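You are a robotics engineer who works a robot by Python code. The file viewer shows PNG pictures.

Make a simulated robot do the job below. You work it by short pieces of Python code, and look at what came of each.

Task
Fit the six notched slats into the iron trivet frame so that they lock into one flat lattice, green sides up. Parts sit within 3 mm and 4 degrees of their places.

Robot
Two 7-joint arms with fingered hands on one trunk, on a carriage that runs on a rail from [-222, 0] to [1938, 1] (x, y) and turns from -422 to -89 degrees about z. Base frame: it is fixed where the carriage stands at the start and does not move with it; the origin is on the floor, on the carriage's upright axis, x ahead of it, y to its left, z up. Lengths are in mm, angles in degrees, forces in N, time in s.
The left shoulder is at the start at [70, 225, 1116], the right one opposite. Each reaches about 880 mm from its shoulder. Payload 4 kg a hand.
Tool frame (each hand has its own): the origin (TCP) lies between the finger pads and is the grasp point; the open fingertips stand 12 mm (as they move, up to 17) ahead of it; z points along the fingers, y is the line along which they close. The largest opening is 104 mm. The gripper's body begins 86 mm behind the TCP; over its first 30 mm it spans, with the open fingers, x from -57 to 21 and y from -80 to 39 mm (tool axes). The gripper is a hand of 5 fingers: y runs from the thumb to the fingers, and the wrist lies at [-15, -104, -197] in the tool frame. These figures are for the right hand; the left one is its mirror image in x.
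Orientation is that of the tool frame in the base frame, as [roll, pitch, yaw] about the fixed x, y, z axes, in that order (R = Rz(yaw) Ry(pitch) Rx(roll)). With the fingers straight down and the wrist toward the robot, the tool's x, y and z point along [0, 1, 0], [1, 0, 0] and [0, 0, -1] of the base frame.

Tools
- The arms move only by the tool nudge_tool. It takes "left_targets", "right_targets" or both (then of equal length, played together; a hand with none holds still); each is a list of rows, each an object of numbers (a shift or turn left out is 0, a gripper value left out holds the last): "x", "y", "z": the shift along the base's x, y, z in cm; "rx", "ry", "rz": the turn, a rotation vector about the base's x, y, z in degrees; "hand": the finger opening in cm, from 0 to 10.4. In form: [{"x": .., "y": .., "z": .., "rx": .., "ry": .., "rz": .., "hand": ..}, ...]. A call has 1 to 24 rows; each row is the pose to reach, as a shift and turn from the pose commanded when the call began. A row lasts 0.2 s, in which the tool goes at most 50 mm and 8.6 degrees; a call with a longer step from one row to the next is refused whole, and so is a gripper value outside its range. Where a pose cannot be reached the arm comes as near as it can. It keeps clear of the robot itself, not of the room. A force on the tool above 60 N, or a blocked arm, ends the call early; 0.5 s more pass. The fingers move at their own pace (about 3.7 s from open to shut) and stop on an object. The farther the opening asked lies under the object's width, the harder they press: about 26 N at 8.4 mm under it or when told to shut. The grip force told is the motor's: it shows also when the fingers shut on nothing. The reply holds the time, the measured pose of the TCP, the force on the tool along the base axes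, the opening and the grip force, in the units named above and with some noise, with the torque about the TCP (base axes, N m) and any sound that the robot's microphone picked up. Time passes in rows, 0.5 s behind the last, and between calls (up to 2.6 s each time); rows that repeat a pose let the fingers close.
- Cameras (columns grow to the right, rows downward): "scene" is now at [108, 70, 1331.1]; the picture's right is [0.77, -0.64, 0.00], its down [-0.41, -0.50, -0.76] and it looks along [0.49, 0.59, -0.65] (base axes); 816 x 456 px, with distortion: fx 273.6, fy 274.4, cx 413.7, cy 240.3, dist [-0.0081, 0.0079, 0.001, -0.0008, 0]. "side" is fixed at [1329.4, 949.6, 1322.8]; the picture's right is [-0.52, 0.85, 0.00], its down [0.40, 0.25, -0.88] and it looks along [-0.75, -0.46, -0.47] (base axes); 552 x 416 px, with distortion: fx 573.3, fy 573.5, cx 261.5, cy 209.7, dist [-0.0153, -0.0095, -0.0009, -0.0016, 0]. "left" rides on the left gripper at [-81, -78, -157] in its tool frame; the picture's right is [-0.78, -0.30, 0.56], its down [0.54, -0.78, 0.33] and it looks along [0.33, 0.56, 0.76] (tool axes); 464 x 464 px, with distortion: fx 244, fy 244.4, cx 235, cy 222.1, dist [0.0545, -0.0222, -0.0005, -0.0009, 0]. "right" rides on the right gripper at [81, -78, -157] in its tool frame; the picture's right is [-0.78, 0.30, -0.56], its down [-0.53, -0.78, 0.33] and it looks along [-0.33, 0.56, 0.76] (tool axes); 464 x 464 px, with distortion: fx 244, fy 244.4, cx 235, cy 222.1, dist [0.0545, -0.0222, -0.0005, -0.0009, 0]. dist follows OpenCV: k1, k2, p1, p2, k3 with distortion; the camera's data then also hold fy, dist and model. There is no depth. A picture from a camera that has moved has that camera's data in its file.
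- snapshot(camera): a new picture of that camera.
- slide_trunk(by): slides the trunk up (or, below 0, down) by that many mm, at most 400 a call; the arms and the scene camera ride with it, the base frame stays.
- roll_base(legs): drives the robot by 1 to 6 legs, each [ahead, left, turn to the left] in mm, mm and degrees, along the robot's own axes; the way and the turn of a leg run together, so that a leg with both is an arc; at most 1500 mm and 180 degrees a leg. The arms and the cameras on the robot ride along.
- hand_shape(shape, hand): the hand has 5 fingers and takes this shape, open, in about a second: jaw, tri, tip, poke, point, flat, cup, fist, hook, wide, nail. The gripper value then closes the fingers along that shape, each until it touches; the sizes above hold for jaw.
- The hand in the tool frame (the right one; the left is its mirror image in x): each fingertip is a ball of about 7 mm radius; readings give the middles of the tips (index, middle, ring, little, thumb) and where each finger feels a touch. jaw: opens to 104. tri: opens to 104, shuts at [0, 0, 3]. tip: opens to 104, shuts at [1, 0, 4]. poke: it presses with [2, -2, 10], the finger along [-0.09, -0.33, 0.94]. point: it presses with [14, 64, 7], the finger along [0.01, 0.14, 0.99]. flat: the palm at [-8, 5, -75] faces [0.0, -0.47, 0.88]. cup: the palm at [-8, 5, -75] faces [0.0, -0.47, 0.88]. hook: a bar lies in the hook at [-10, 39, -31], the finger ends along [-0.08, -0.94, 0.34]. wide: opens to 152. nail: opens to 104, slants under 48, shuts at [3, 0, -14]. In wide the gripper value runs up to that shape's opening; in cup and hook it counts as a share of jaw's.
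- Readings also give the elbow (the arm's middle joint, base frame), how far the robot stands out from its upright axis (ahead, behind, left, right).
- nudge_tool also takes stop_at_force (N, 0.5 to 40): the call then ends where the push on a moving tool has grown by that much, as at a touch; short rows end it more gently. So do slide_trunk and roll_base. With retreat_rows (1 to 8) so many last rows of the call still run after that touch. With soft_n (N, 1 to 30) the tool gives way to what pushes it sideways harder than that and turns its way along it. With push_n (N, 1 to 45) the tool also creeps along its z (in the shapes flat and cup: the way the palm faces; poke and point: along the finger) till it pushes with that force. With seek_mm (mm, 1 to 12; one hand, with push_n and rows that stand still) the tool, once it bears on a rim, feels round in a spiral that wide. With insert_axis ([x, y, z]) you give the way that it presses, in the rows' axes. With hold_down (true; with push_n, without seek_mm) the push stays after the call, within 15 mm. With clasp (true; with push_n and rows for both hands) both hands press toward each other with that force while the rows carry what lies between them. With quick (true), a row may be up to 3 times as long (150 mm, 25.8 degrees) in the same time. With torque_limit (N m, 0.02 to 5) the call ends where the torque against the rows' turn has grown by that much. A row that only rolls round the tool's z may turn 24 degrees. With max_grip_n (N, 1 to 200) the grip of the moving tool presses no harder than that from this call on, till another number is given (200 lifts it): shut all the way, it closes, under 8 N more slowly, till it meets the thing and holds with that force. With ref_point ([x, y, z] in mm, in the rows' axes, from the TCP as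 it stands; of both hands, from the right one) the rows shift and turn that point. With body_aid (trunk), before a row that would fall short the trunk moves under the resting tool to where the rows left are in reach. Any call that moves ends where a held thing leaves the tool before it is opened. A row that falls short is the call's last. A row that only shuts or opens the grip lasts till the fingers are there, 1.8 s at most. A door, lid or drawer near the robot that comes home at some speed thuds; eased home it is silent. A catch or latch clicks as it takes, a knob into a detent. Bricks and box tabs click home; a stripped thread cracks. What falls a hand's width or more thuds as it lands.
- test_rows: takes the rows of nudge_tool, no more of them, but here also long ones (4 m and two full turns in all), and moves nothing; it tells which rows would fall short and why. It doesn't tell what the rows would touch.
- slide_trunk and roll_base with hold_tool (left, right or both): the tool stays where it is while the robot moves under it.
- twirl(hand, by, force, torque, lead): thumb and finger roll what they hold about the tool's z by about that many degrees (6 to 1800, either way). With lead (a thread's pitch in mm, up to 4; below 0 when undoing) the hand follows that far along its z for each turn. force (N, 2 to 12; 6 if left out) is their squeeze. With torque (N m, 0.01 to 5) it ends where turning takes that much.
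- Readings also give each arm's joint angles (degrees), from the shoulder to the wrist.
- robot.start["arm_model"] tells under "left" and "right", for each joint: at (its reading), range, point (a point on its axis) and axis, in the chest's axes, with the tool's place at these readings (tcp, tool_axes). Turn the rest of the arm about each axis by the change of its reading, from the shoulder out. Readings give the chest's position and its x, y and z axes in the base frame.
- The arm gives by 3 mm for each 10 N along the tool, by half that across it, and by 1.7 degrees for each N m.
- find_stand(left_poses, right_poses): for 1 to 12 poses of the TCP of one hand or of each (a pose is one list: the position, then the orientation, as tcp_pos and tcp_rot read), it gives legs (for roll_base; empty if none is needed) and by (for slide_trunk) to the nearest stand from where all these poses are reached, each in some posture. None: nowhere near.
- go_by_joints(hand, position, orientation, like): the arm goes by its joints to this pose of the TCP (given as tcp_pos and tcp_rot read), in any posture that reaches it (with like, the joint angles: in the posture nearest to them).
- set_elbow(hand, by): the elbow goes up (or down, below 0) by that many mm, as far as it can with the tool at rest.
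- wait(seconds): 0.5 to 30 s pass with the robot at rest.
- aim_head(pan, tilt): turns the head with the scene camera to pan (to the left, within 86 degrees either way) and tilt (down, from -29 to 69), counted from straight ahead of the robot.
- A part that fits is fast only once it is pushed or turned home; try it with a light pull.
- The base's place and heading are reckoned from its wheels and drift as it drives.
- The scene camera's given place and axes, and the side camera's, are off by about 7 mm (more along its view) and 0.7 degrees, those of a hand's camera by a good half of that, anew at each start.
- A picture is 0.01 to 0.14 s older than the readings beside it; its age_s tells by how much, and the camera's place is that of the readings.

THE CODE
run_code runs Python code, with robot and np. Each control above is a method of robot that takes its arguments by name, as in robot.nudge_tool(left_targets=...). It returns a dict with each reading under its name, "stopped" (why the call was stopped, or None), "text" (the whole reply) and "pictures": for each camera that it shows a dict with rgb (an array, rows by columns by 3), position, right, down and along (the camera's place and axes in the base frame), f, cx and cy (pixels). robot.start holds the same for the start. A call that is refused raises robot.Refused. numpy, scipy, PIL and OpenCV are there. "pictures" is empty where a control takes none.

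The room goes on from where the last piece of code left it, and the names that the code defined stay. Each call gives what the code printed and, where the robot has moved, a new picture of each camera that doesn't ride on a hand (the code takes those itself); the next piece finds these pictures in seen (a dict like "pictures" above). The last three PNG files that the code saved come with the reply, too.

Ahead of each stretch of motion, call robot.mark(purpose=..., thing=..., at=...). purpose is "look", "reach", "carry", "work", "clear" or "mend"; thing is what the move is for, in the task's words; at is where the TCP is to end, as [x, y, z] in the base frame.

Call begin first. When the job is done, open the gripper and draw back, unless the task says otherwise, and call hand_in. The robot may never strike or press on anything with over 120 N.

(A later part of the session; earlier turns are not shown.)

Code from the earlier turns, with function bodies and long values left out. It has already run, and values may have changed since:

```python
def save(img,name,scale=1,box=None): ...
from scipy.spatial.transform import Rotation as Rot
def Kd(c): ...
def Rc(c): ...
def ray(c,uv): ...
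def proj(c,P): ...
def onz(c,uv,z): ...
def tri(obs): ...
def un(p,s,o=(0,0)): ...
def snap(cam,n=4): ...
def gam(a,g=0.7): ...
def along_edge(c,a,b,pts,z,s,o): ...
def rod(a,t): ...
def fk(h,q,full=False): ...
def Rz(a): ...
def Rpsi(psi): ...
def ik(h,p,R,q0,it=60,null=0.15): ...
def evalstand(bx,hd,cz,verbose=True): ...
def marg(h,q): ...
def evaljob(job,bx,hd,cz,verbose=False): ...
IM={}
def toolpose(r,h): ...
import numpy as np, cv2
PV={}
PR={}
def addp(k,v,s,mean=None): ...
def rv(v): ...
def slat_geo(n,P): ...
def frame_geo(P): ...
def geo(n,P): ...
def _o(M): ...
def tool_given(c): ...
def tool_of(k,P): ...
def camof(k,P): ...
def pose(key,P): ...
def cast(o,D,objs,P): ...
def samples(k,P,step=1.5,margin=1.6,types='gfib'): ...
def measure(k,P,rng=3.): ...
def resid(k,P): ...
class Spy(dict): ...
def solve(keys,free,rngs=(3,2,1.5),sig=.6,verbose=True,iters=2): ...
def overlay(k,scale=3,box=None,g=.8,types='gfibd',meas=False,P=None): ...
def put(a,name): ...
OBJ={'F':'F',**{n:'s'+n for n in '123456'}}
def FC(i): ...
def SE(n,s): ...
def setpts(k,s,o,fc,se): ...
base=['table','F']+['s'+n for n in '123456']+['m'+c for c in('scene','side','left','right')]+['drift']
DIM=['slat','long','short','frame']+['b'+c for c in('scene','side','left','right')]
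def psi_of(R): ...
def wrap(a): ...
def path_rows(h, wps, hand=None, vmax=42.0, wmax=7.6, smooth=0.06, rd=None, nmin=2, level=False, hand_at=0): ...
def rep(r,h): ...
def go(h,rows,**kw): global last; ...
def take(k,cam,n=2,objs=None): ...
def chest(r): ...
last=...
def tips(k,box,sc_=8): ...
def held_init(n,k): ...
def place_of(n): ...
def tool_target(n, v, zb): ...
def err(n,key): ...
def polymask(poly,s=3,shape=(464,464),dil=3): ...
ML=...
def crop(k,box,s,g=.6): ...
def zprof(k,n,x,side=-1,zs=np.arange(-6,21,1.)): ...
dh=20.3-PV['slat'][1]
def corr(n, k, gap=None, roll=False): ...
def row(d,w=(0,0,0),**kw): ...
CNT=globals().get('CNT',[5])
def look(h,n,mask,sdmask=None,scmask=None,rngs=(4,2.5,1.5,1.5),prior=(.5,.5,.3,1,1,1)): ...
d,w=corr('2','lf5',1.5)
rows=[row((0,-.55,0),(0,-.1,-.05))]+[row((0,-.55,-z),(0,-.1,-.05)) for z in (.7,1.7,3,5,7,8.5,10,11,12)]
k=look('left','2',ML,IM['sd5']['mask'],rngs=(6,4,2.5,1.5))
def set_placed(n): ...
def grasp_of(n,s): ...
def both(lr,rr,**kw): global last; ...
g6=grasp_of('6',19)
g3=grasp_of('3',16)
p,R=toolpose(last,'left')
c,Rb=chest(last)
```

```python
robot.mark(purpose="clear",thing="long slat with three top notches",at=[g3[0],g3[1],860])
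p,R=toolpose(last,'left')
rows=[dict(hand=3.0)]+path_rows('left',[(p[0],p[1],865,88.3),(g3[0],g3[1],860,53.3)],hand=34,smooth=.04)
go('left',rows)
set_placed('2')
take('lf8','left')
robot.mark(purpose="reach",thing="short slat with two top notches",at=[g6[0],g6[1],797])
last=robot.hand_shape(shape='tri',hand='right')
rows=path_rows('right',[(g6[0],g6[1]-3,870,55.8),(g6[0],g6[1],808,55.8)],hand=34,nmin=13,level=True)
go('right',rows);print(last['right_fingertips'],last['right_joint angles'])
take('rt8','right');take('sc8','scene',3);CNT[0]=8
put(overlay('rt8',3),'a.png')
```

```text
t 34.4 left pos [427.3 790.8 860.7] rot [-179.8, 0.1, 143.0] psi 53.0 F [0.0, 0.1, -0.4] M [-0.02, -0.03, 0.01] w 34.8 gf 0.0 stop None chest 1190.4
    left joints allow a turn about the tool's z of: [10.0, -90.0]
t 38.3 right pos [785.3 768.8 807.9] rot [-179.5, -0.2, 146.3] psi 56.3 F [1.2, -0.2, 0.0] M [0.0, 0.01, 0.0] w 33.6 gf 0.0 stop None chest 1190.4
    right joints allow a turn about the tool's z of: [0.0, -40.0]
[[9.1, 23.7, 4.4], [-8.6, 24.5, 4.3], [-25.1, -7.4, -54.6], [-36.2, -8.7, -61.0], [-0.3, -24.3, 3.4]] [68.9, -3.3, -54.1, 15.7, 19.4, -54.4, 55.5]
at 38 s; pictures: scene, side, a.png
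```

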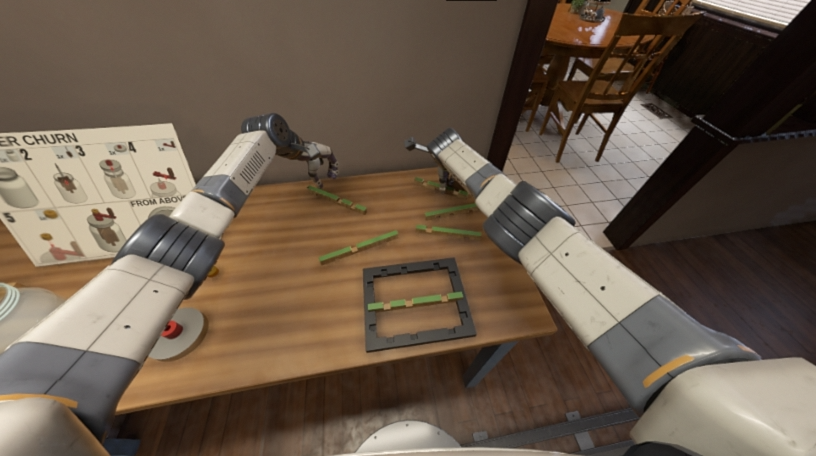

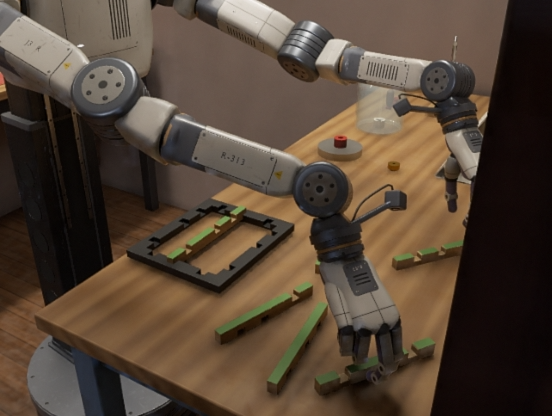

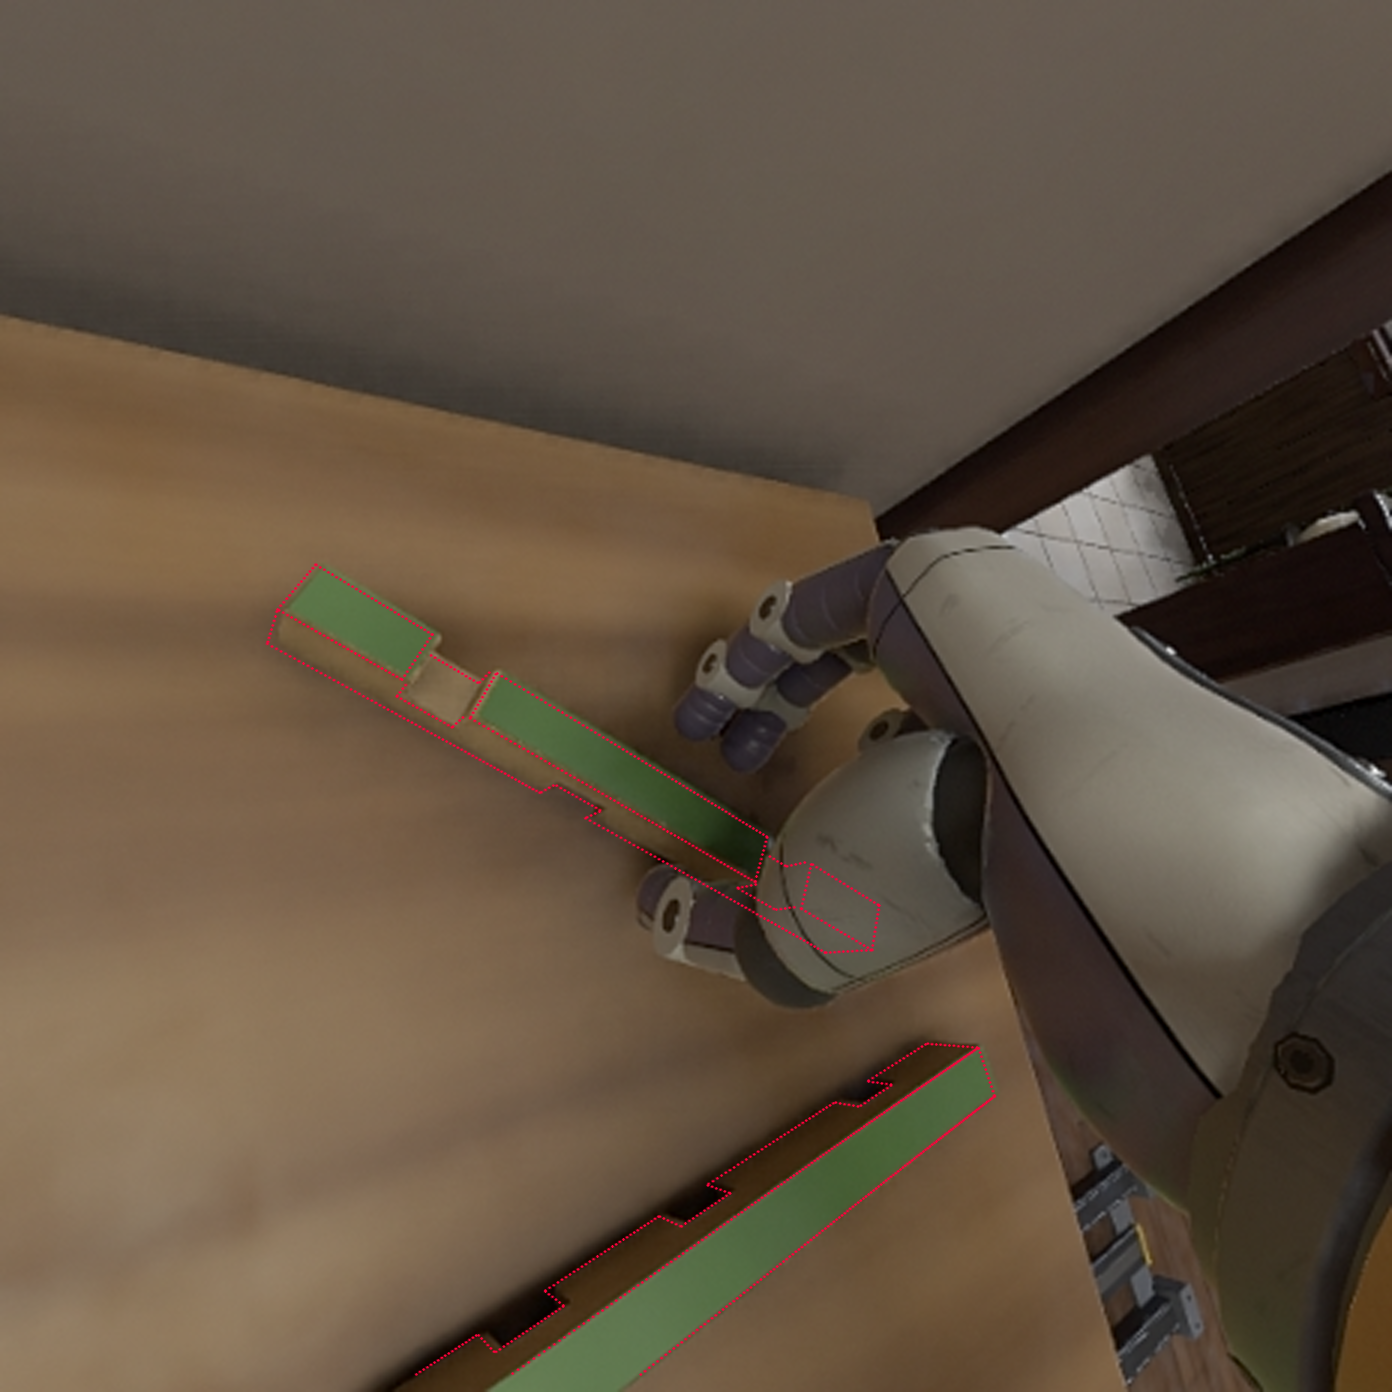

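```python
IM['sc8']['mask']=polymask([[(436,140),(470,140),(560,250),(500,255),(484,215),(465,197),(438,195)],[(300,140),(342,150),(342,180),(322,192),(312,190)]],1,(456,816),2)
def bundle(verbose,rngs=(2.5,1.5),new=None):
    free=[f for f in PV if not(f[0]=='e' and f[1:] not in IM)]
    if new:
        for k in new: solve([k],['e'+k],rngs=(5,3,1.5),verbose=False)
    solve(list(IM),free,rngs=rngs,verbose=verbose,iters=1)
bundle(['table','F','s6','s3','p2','mleft','mright','slat','long','short','frame','ert8'],new=['rt8','lf8','sc8'])
print(held_init('6','rt8').round(2).tolist(), Rot.from_matrix(tool_of('rt8',PV)[1]).as_euler('xyz',degrees=True))
put(tips('rt8',(80,175,300,340),7),'a.png')
```

```text
sd0:968/0.09 sc0:423/0.23 lf0:531/0.10 rt0:115/0.17 sc1:646/0.11 lf1:343/0.10 rt1:836/0.09 rt2:580/0.11 lf2:801/0.11 lf3:697/0.10 lf4:655/0.10 lf5:1560/0.12 sc5:467/0.10 sd5:740/0.11 lf6:1564/0.13 sd6:742/0.10 lf7:1551/0.14 sd7:744/0.11 lf8:258/0.07 rt8:516/0.08 sc8:595/0.10
table [780.16, 0.01, -0.01] +- [0.37, 0.04, 0.04]
slat [13.63, 20.3, 17.22, 14.6] +- [0.03, 0.02, 0.05, 0.5]
long [216.0, -66.1, -16.09, 66.02] +- [0.26, 0.1, 0.07, 0.09]
short [179.72, -52.96, -8.75, 52.94] +- [0.25, 0.08, 0.24, 0.1]
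frame [236.36, 200.48, 24.23, 19.09, 14.79, 14.38, 9.1] +- [0.29, 0.25, 0.06, 0.09, 0.1, 0.07, 1.0]
F [622.93, 410.24, -1.32] +- [0.46, 0.47, 0.07]
s3 [440.4, 780.23, 143.21] +- [0.48, 0.51, 0.08]
s6 [769.71, 780.42, -33.73] +- [0.56, 0.56, 0.08]
mleft [-1.44, 2.88, -0.27, 0.24, -0.16, -0.05] +- [0.36, 0.39, 0.35, 0.07, 0.06, 0.07]
mright [-2.74, -1.22, -4.06, -0.38, -0.46, -0.32] +- [0.77, 0.76, 0.65, 0.1, 0.09, 0.09]
p2 [-0.02, -9.31, 9.02, 0.03, -0.0, 0.0] +- [0.35, 0.26, 0.29, 0.29, 0.1, 0.13]
ert8 [-0.62, -0.27, -0.02, 0.04, -0.01, -0.04] +- [0.54, 0.52, 0.52, 0.1, 0.09, 0.07]
[18.19, 0.12, 27.48, 0.0, 0.0, -179.99] [-179.6   -0.3  146.3]
at 38 s; pictures: a.png
```

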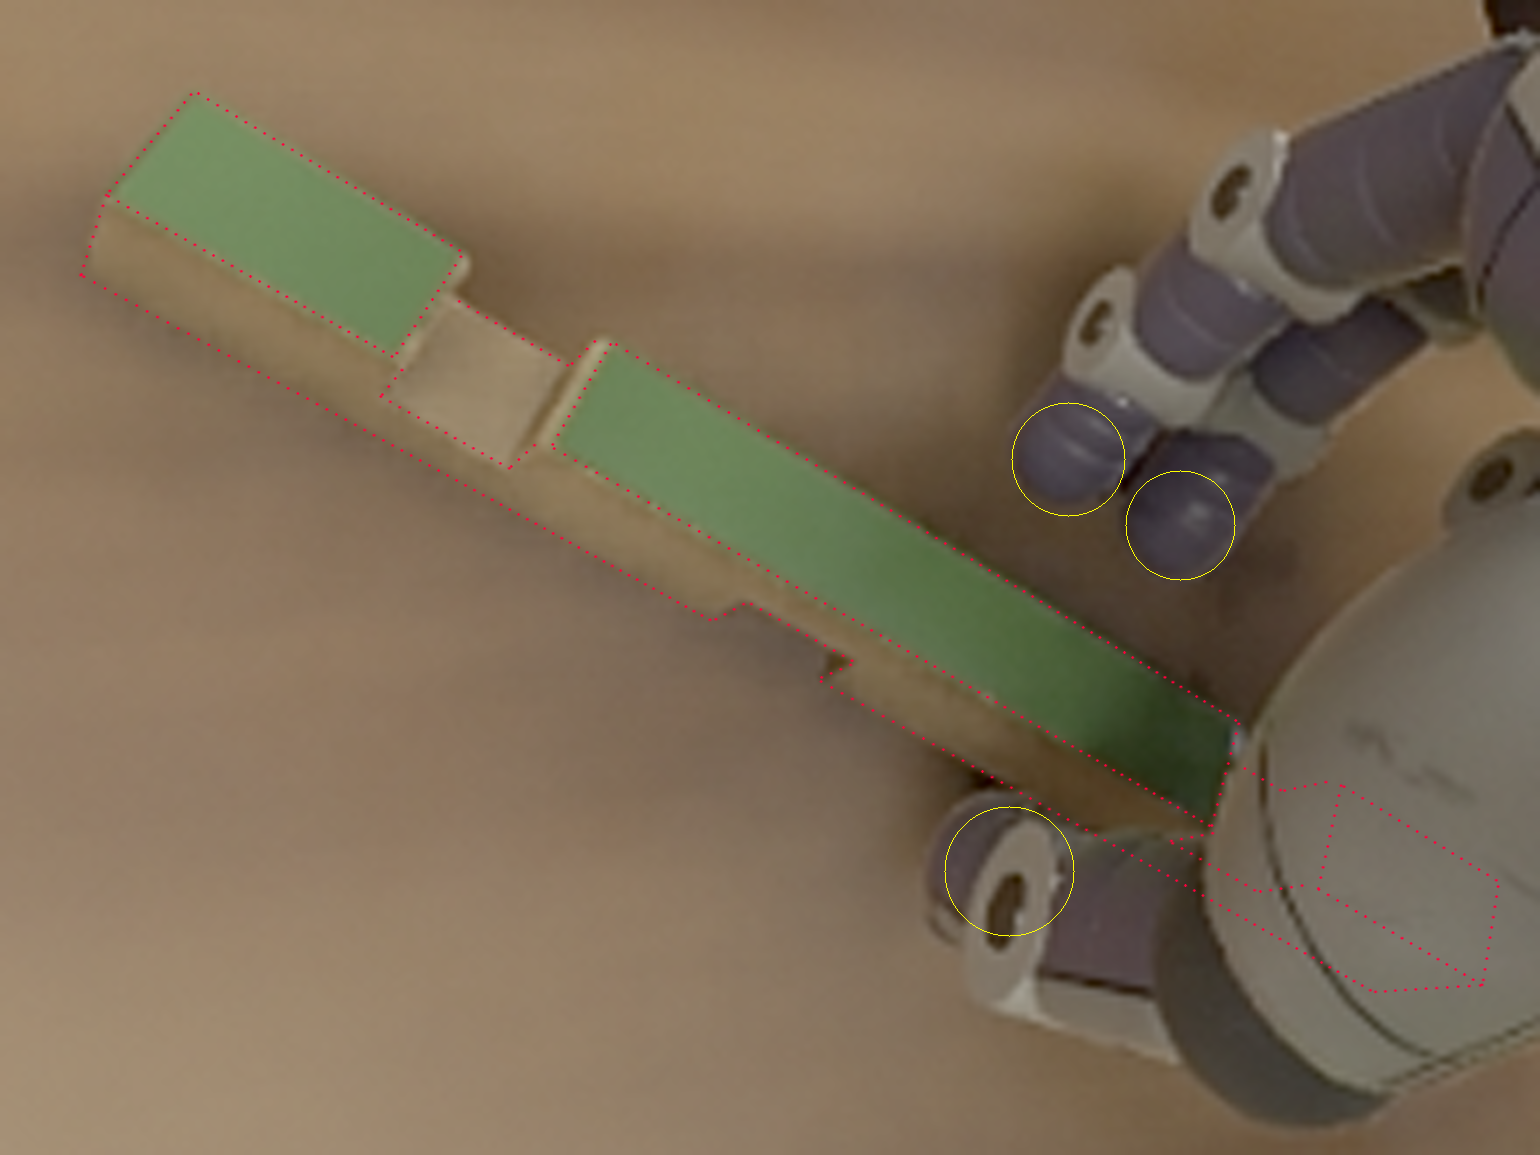

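```python
open('mot.py','a').write('''
def grab(h,n,k,xo,mask,zo=16.2):
    v=held_init(n,k);tp,tR=tool_of(k,PV);d=tR@np.array([v[0]-xo,v[1]-.2,v[2]-zo])
    w=Rot.from_matrix(Rpsi(psi_of(tR))@tR.T).as_rotvec(degrees=True)
    w[2]=wrap(2*v[5])/2
    rows=[row(d*.55,w*.55,hand=2.8),row(d,w,hand=2.2),row(d,w,hand=0)]
    go(h,rows,max_grip_n=18)
    CNT[0]+=1;k2=k[:2]+str(CNT[0]);addp('s%sg'%n,PV['s'+n],3);OBJ[n]='s%sg'%n
    take(k2,h)['mask']=mask
    solve([k2],[OBJ[n],'e'+k2],rngs=(5,3,2,1.5),verbose=[OBJ[n],'e'+k2])
    v=held_init(n,k2);addp('h'+n,v,[1,1,.5,2,.5,1]);OBJ[n]=('h'+n,k2);print('in hand',v.round(2).tolist())
    return k2,v
''')
exec(open('mot.py').read())
MR=polymask([[(1392,790),(1130,622),(975,525),(890,540),(760,600),(690,700),(665,755),(760,815),(745,850),(660,835),(645,880),(730,930),(800,975),(990,920),(1040,1060),(1160,1200),(1170,1330),(1200,1392),(1392,1392)]],dil=2)
k,v=grab('right','6','rt8',20.3,MR)
T=tool_target('6',v,36);print(T)
p,R=toolpose(last,'right')
rows=path_rows('right',[(p[0],p[1]-4,868,58),(T[0],T[1]+4,868,T[3]-2),T],vmax=32,smooth=.04)
print(len(rows),robot.test_rows(right_targets=rows)['text'])
print(np.array([[r_['x']*10,r_['y']*10,r_['z']*10,r_['rz']] for r_ in rows]).T)
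a=overlay(k,3);a[cv2.resize(MR.astype(np.uint8),None,fx=3,fy=3,interpolation=0)>0,0]+=30;put(a,'a.png')
```

```text
t 39.8 right pos [785.3 767.9 795.7] rot [179.7, 0.1, 146.0] psi 56.0 F [0.4, 0.4, 0.0] M [0.02, 0.01, 0.0] w 17.0 gf 17.8 stop None chest 1191.2
    right_touch: [[7.4, 8.9, 3.0], [-9.5, 9.8, 2.9], -, -, [1.0, -5.3, 0.6]]
    right joints allow a turn about the tool's z of: [0.0, -40.0]
rt9:463/0.10
s6g [770.85, 783.52, -34.92] +- [0.45, 0.27, 0.12]
ert9 [-0.8, 0.95, -0.63, 0.18, 0.03, -0.02] +- [0.48, 0.14, 0.3, 0.1, 0.1, 0.06]
in hand [21.09, 2.67, 17.31, 0.0, 0.0, 179.06]
[691.7 429.8 833.5 179.6]
20 every row is in reach
right fingertips at the last pose, as now bent (base frame): [[679.0, 424.0, 832.0], [680.0, 441.0, 832.0], [701.0, 455.0, 897.0], [701.0, 467.0, 903.0], [703.0, 430.0, 834.0]]
[[  -0.    -0.3   -3.6   -9.3  -15.1  -21.   -26.8  -32.6  -38.5  -44.3  -50.1  -55.9  -61.8  -67.6  -73.4  -79.3  -85.1  -90.7  -93.1  -93.6]
 [  -0.8   -3.4  -16.4  -36.9  -57.4  -78.   -98.6 -119.1 -139.7 -160.3 -180.8 -201.4 -222.  -242.5 -263.1 -283.7 -304.2 -324.6 -335.3 -338.1]
 [  14.2   42.6   68.3   72.1   72.3   72.3   72.3   72.3   72.3   72.3   72.3   72.3   72.3   72.3   72.3   72.3   72.    66.8   48.6   37.8]
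 [   0.4    1.5    6.5   13.9   21.4   28.8   36.3   43.7   51.2   58.6   66.1   73.5   81.    88.4   95.9  103.3  110.8  118.2  122.4  123.6]]
at 40 s; pictures: scene, side, a.png
```

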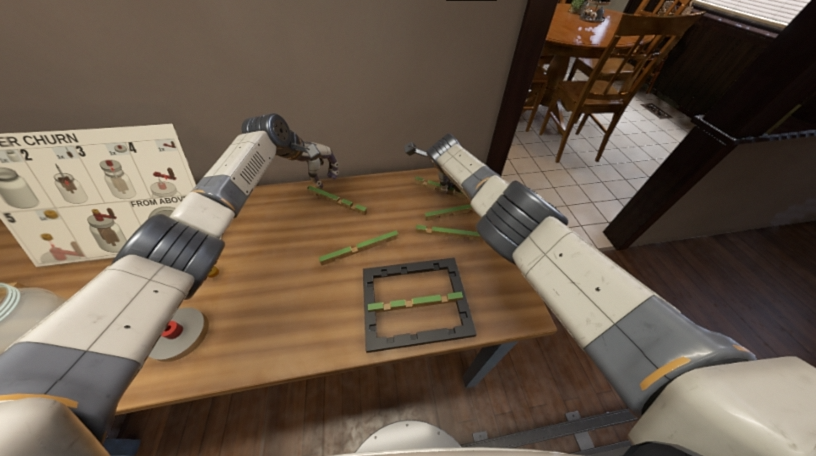

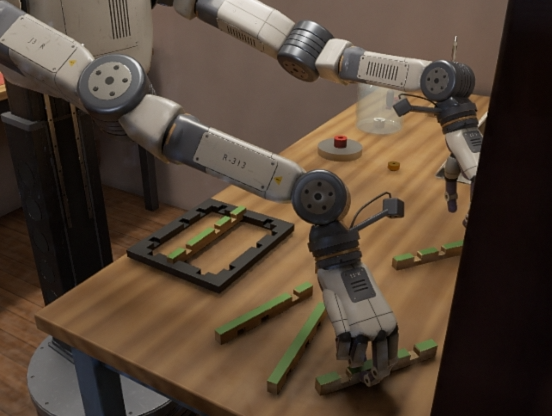

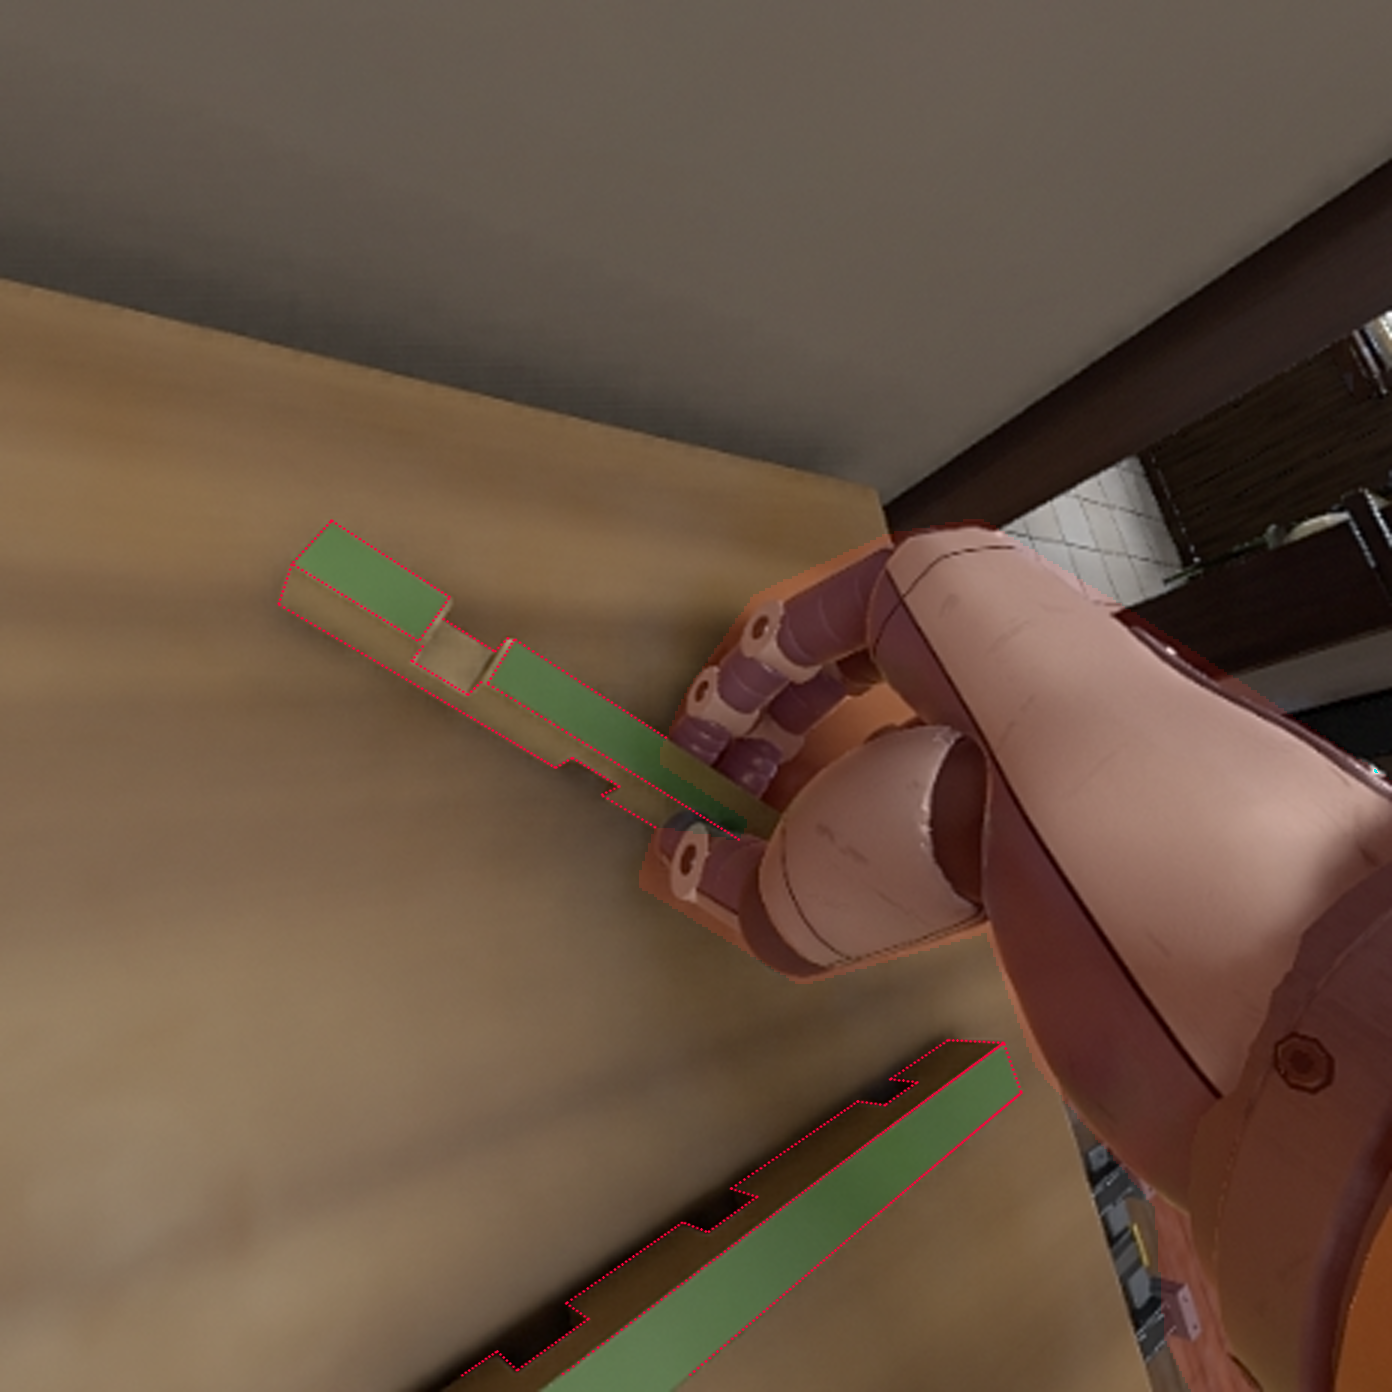

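```python
T=tool_target('6',v,34.5)
robot.mark(purpose="carry",thing="short slat with two top notches",at=[T[0],T[1],806])
rows=path_rows('right',[(p[0],p[1]-4,866,58),(T[0],T[1]+4,866,T[3]-2),T],vmax=32,smooth=.04)
go('right',rows);print(last['right_joint angles'],last['right_fingertips'])
CNT[0]=10;OBJ['6']=('h6','rt10')
take('rt10','right',3)['mask']=MR;take('sc10','scene',3);take('sd10','side',3)
put(overlay('rt10',3),'a.png')
put(np.vstack([overlay('sc10',8,(345,245,525,360),types='gfi'),overlay('sd10',8,(120,185,300,300),types='gfi')]),'b.png')
```

```text
t 44.4 right pos [691.4 430.8 833.5] rot [179.8, 0.3, -90.6] psi 179.4 F [-1.3, -0.3, 0.4] M [-0.02, 0.01, 0.04] w 14.9 gf 18.2 stop None chest 1190.7
    right_touch: [[7.3, 8.6, 2.5], [-9.3, 8.7, 2.8], -, -, [0.6, -4.4, 0.9]]
    right joints allow a turn about the tool's z of: [130.0, -150.0]
[50.7, 44.8, -67.2, 105.4, 88.6, -63.4, -47.6] [[8.6, 13.3, 3.1], [-8.3, 12.8, 3.3], [-25.0, -4.3, -64.4], [-36.5, -5.8, -70.3], [0.9, -10.1, 1.1]]
at 44 s; pictures: scene, side, a.png, b.png
```

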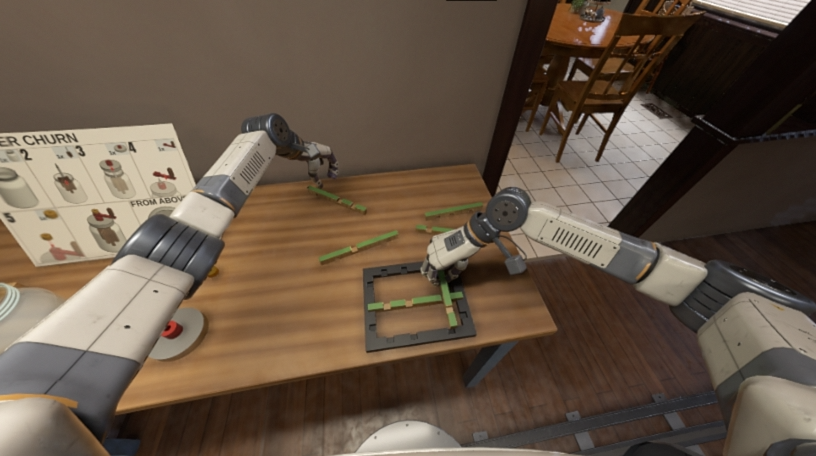

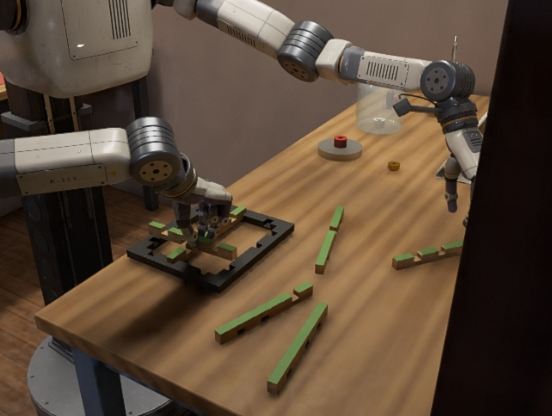

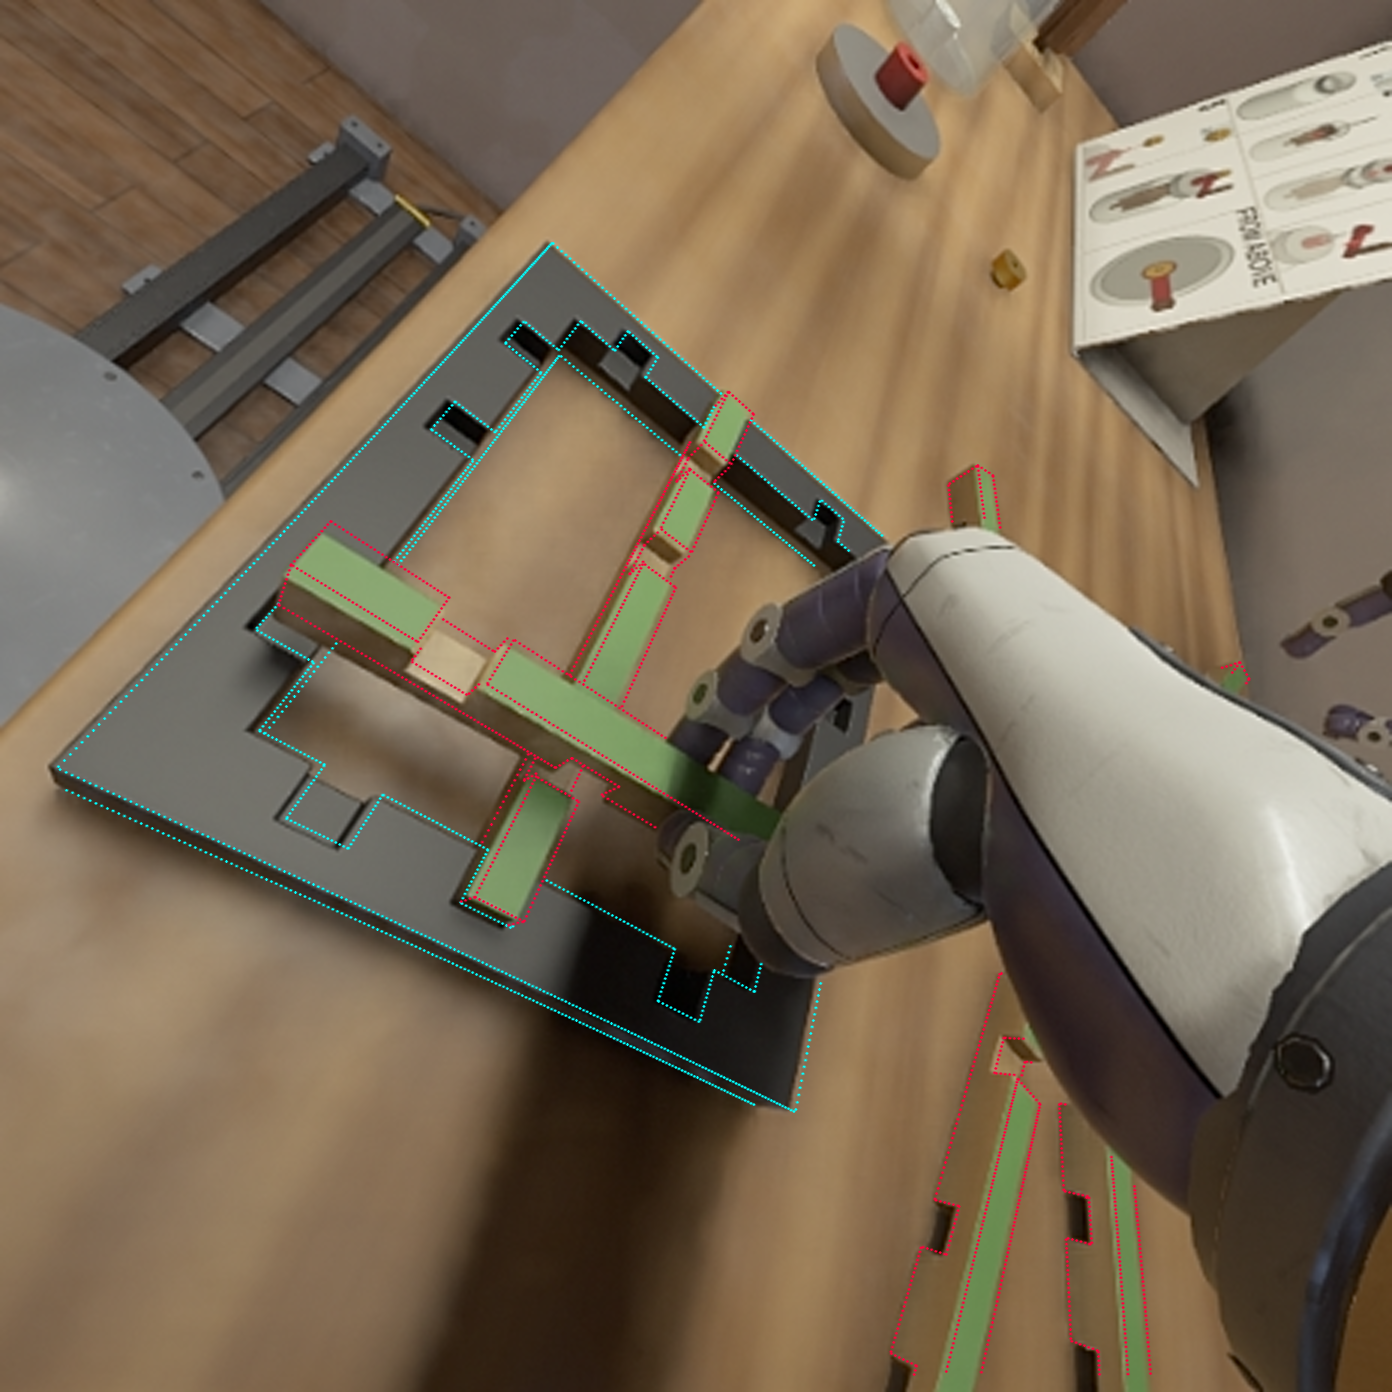

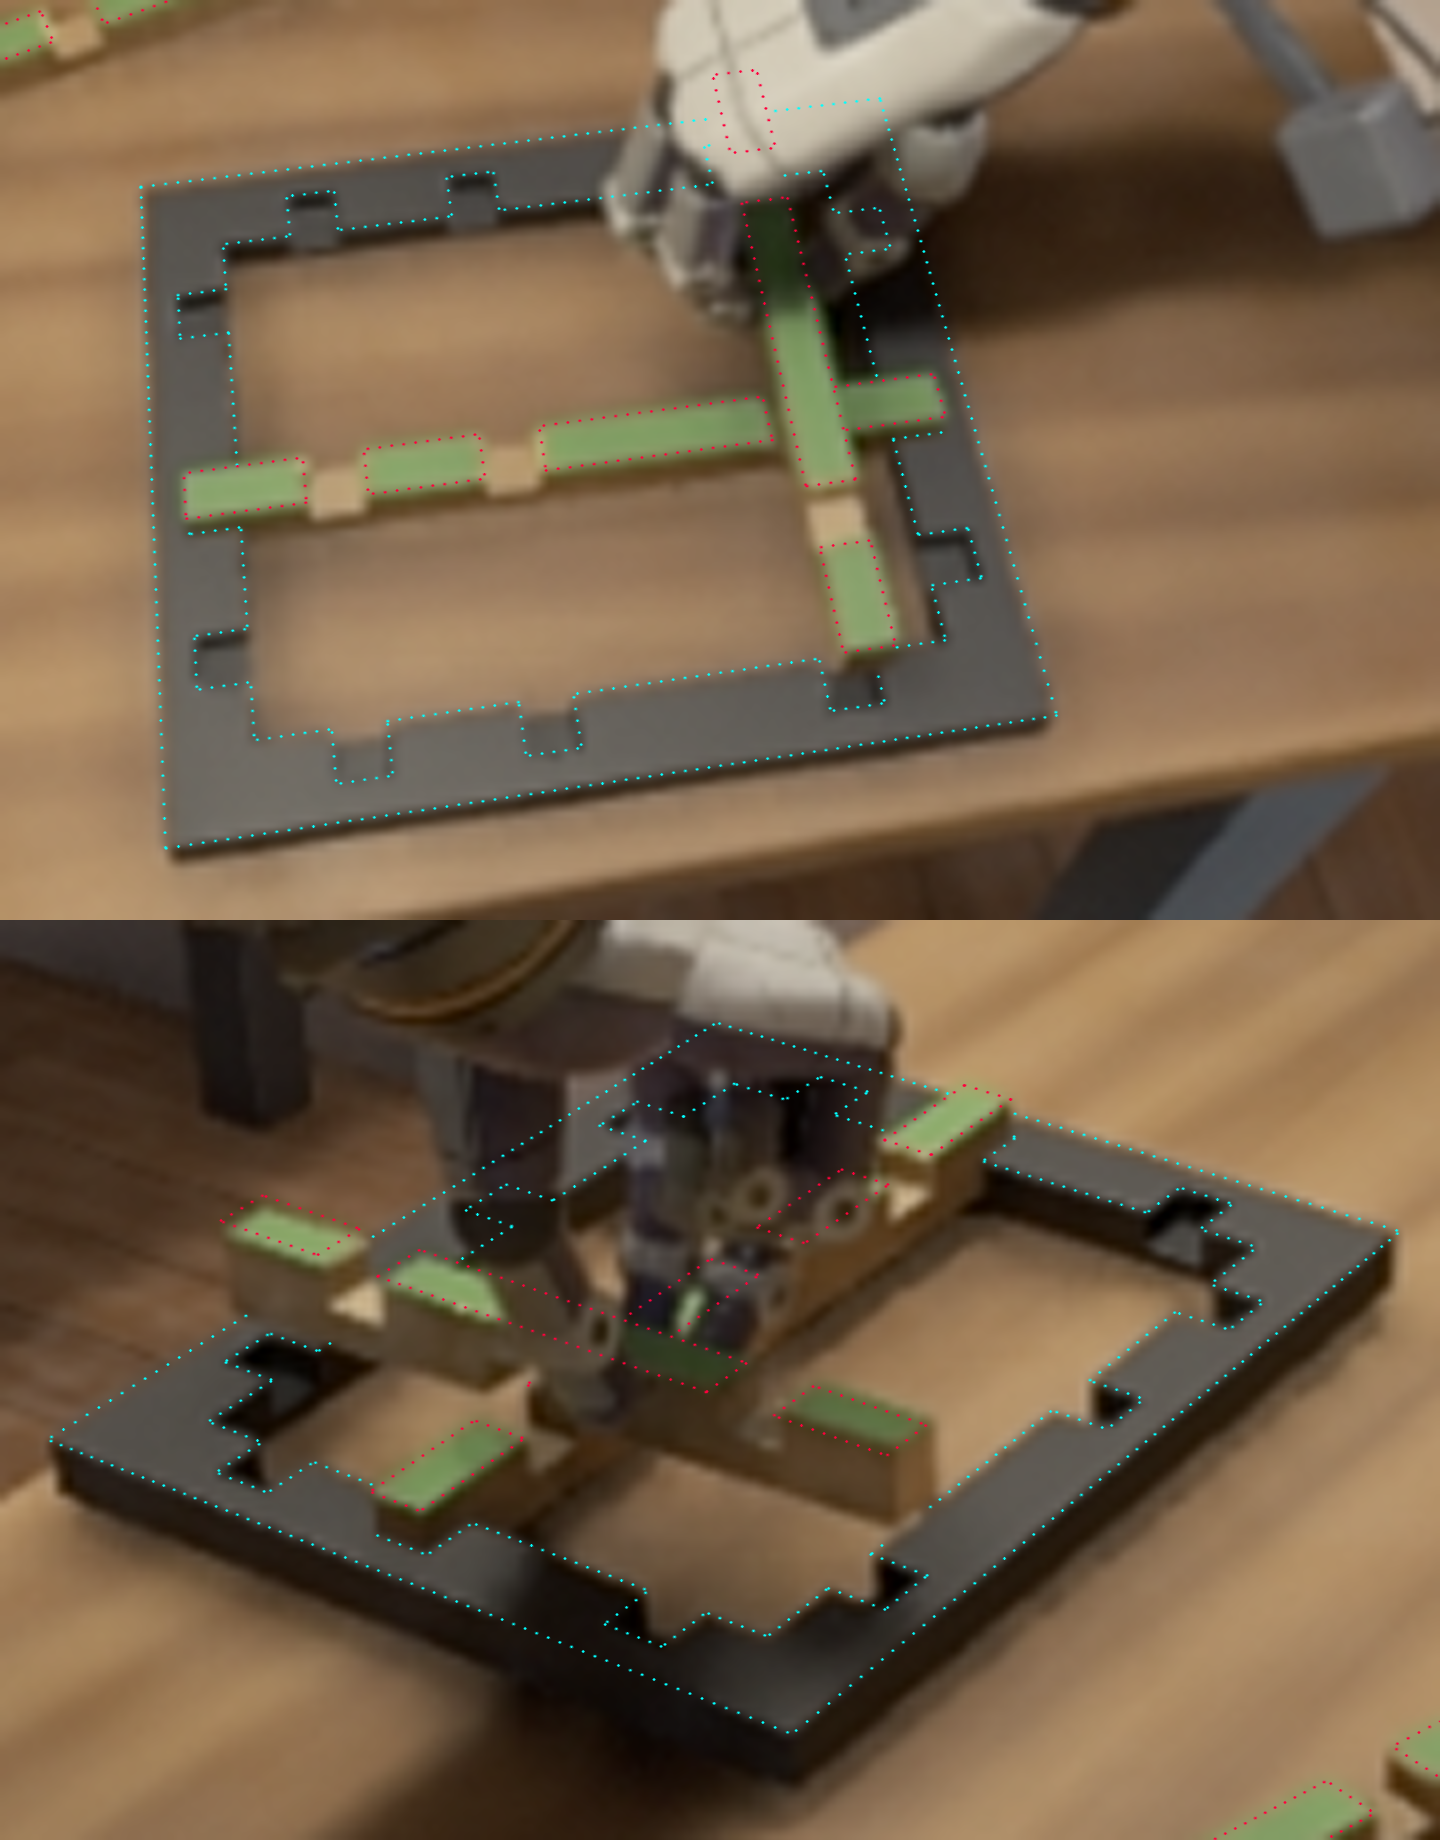

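```python
def cm(polys,s,o,shape,dil=1): return polymask([[(x/s+o[0],y/s+o[1]) for x,y in p_] for p_ in polys],1,shape,dil)
IM['sc10']['mask']=cm([[(600,190),(660,0),(600,-130),(1100,-400),(1440,-300),(1440,240),(1000,150),(900,280),(830,305),(795,195),(745,200),(755,325),(690,325)]],8,(345,245),(456,816))|polymask([[(300,140),(342,150),(342,180),(322,192),(312,190)]],1,(456,816),2)
IM['sd10']['mask']=cm([[(400,0),(900,0),(885,300),(780,430),(625,400),(625,500),(570,500),(470,350),(430,220)]],8,(120,185),(416,552))
PR['h6'][1][:]=[1,1.5,1,5,2,1.5]
solve(['rt10','sc10','sd10'],['ert10','esc10','h6'],rngs=(6,4,2),verbose=False)
bundle(['table','F','p2','mright','slat','long','short','frame','ert10','h6'])
err('6',OBJ['6']);err('2','p2')
zs=np.arange(-6,24,1.);print(zs.astype(int))
zprof('rt10','6',-75,-1,zs);zprof('rt10','6',-32,-1,zs);zprof('sd10','6',75,-1,zs);zprof('sd10','6',-30,-1,zs)
put(overlay('rt10',8,(70,165,270,320),g=.6),'a.png')
put(np.vstack([overlay('sc10',14,(410,265,500,340),g=.6),overlay('sd10',14,(146,215,236,275),g=.6)]),'b.png')
```

```text
sd0:967/0.09 sc0:422/0.25 lf0:529/0.10 rt0:115/0.15 sc1:646/0.10 lf1:343/0.10 rt1:837/0.10 rt2:580/0.10 lf2:801/0.11 lf3:697/0.10 lf4:653/0.10 lf5:1561/0.13 sc5:467/0.10 sd5:742/0.11 lf6:1562/0.13 sd6:742/0.10 lf7:1553/0.14 sd7:744/0.11 lf8:258/0.07 rt8:516/0.08 sc8:596/0.10 rt9:462/0.10 rt10:1117/0.10 sc10:496/0.13 sd10:690/0.10
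table [780.21, 0.0, -0.01] +- [0.35, 0.04, 0.04]
slat [13.63, 20.3, 17.22, 14.6] +- [0.03, 0.02, 0.05, 0.5]
long [216.13, -66.14, -16.11, 66.04] +- [0.24, 0.1, 0.07, 0.08]
short [179.74, -52.96, -8.74, 52.98] +- [0.22, 0.07, 0.24, 0.09]
frame [236.38, 200.46, 24.2, 19.05, 14.76, 14.39, 9.1] +- [0.26, 0.22, 0.06, 0.08, 0.09, 0.07, 1.0]
F [623.07, 409.84, -1.36] +- [0.37, 0.36, 0.06]
mright [-2.34, -0.99, -4.07, -0.39, -0.46, -0.39] +- [0.51, 0.52, 0.49, 0.08, 0.07, 0.07]
p2 [-0.17, -9.36, 9.15, 0.06, 0.07, 0.03] +- [0.14, 0.13, 0.16, 0.28, 0.07, 0.05]
h6 [20.5, 1.32, 17.79, -2.07, -1.32, 179.74] +- [0.42, 0.51, 0.5, 0.61, 0.21, 0.16]
ert10 [-0.21, 0.96, 0.43, -0.01, -0.04, -0.04] +- [0.58, 0.57, 0.38, 0.08, 0.08, 0.06]
slat 6 off [0.5, 3.99, 35.26] yaw 0.49 rise 1.62 roll -1.96 ends [[1.27, 4.03, 32.72], [-0.26, 3.95, 37.81]]
slat 2 off [-0.17, -0.62, 9.15] yaw 0.03 rise -0.07 roll 0.06 ends [[-0.17, -0.68, 9.29], [-0.17, -0.56, 9.02]]
[-6 -5 -4 -3 -2 -1  0  1  2  3  4  5  6  7  8  9 10 11 12 13 14 15 16 17 18 19 20 21 22 23]
rt10 6 -75 [104 105 107 108 109 103  79  55  49  52  55  56  58  59  60  61  61  62  63  64  64  65  64  63  58  62  95 125 125 120]
rt10 6 -32 [119 119 120 120 121 112  85  59  52  53  55  56  57  58  59  60  61  61  61  61  61  61  60  57  53  62  96 123 124 120]
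sd10 6 75 [125 126 126 127 126 121 107  87  69  60  59  60  62  63  64  65  66  66  66  65  64  63  61  58  56  57  62  68  72  73]
sd10 6 -30 [138 138 137 135 132 125 111  93  76  65  60  60  60  61  62  62  62  61  61  61  61  59  57  55  56  65  84 103 114 116]
at 44 s; pictures: a.png, b.png
```

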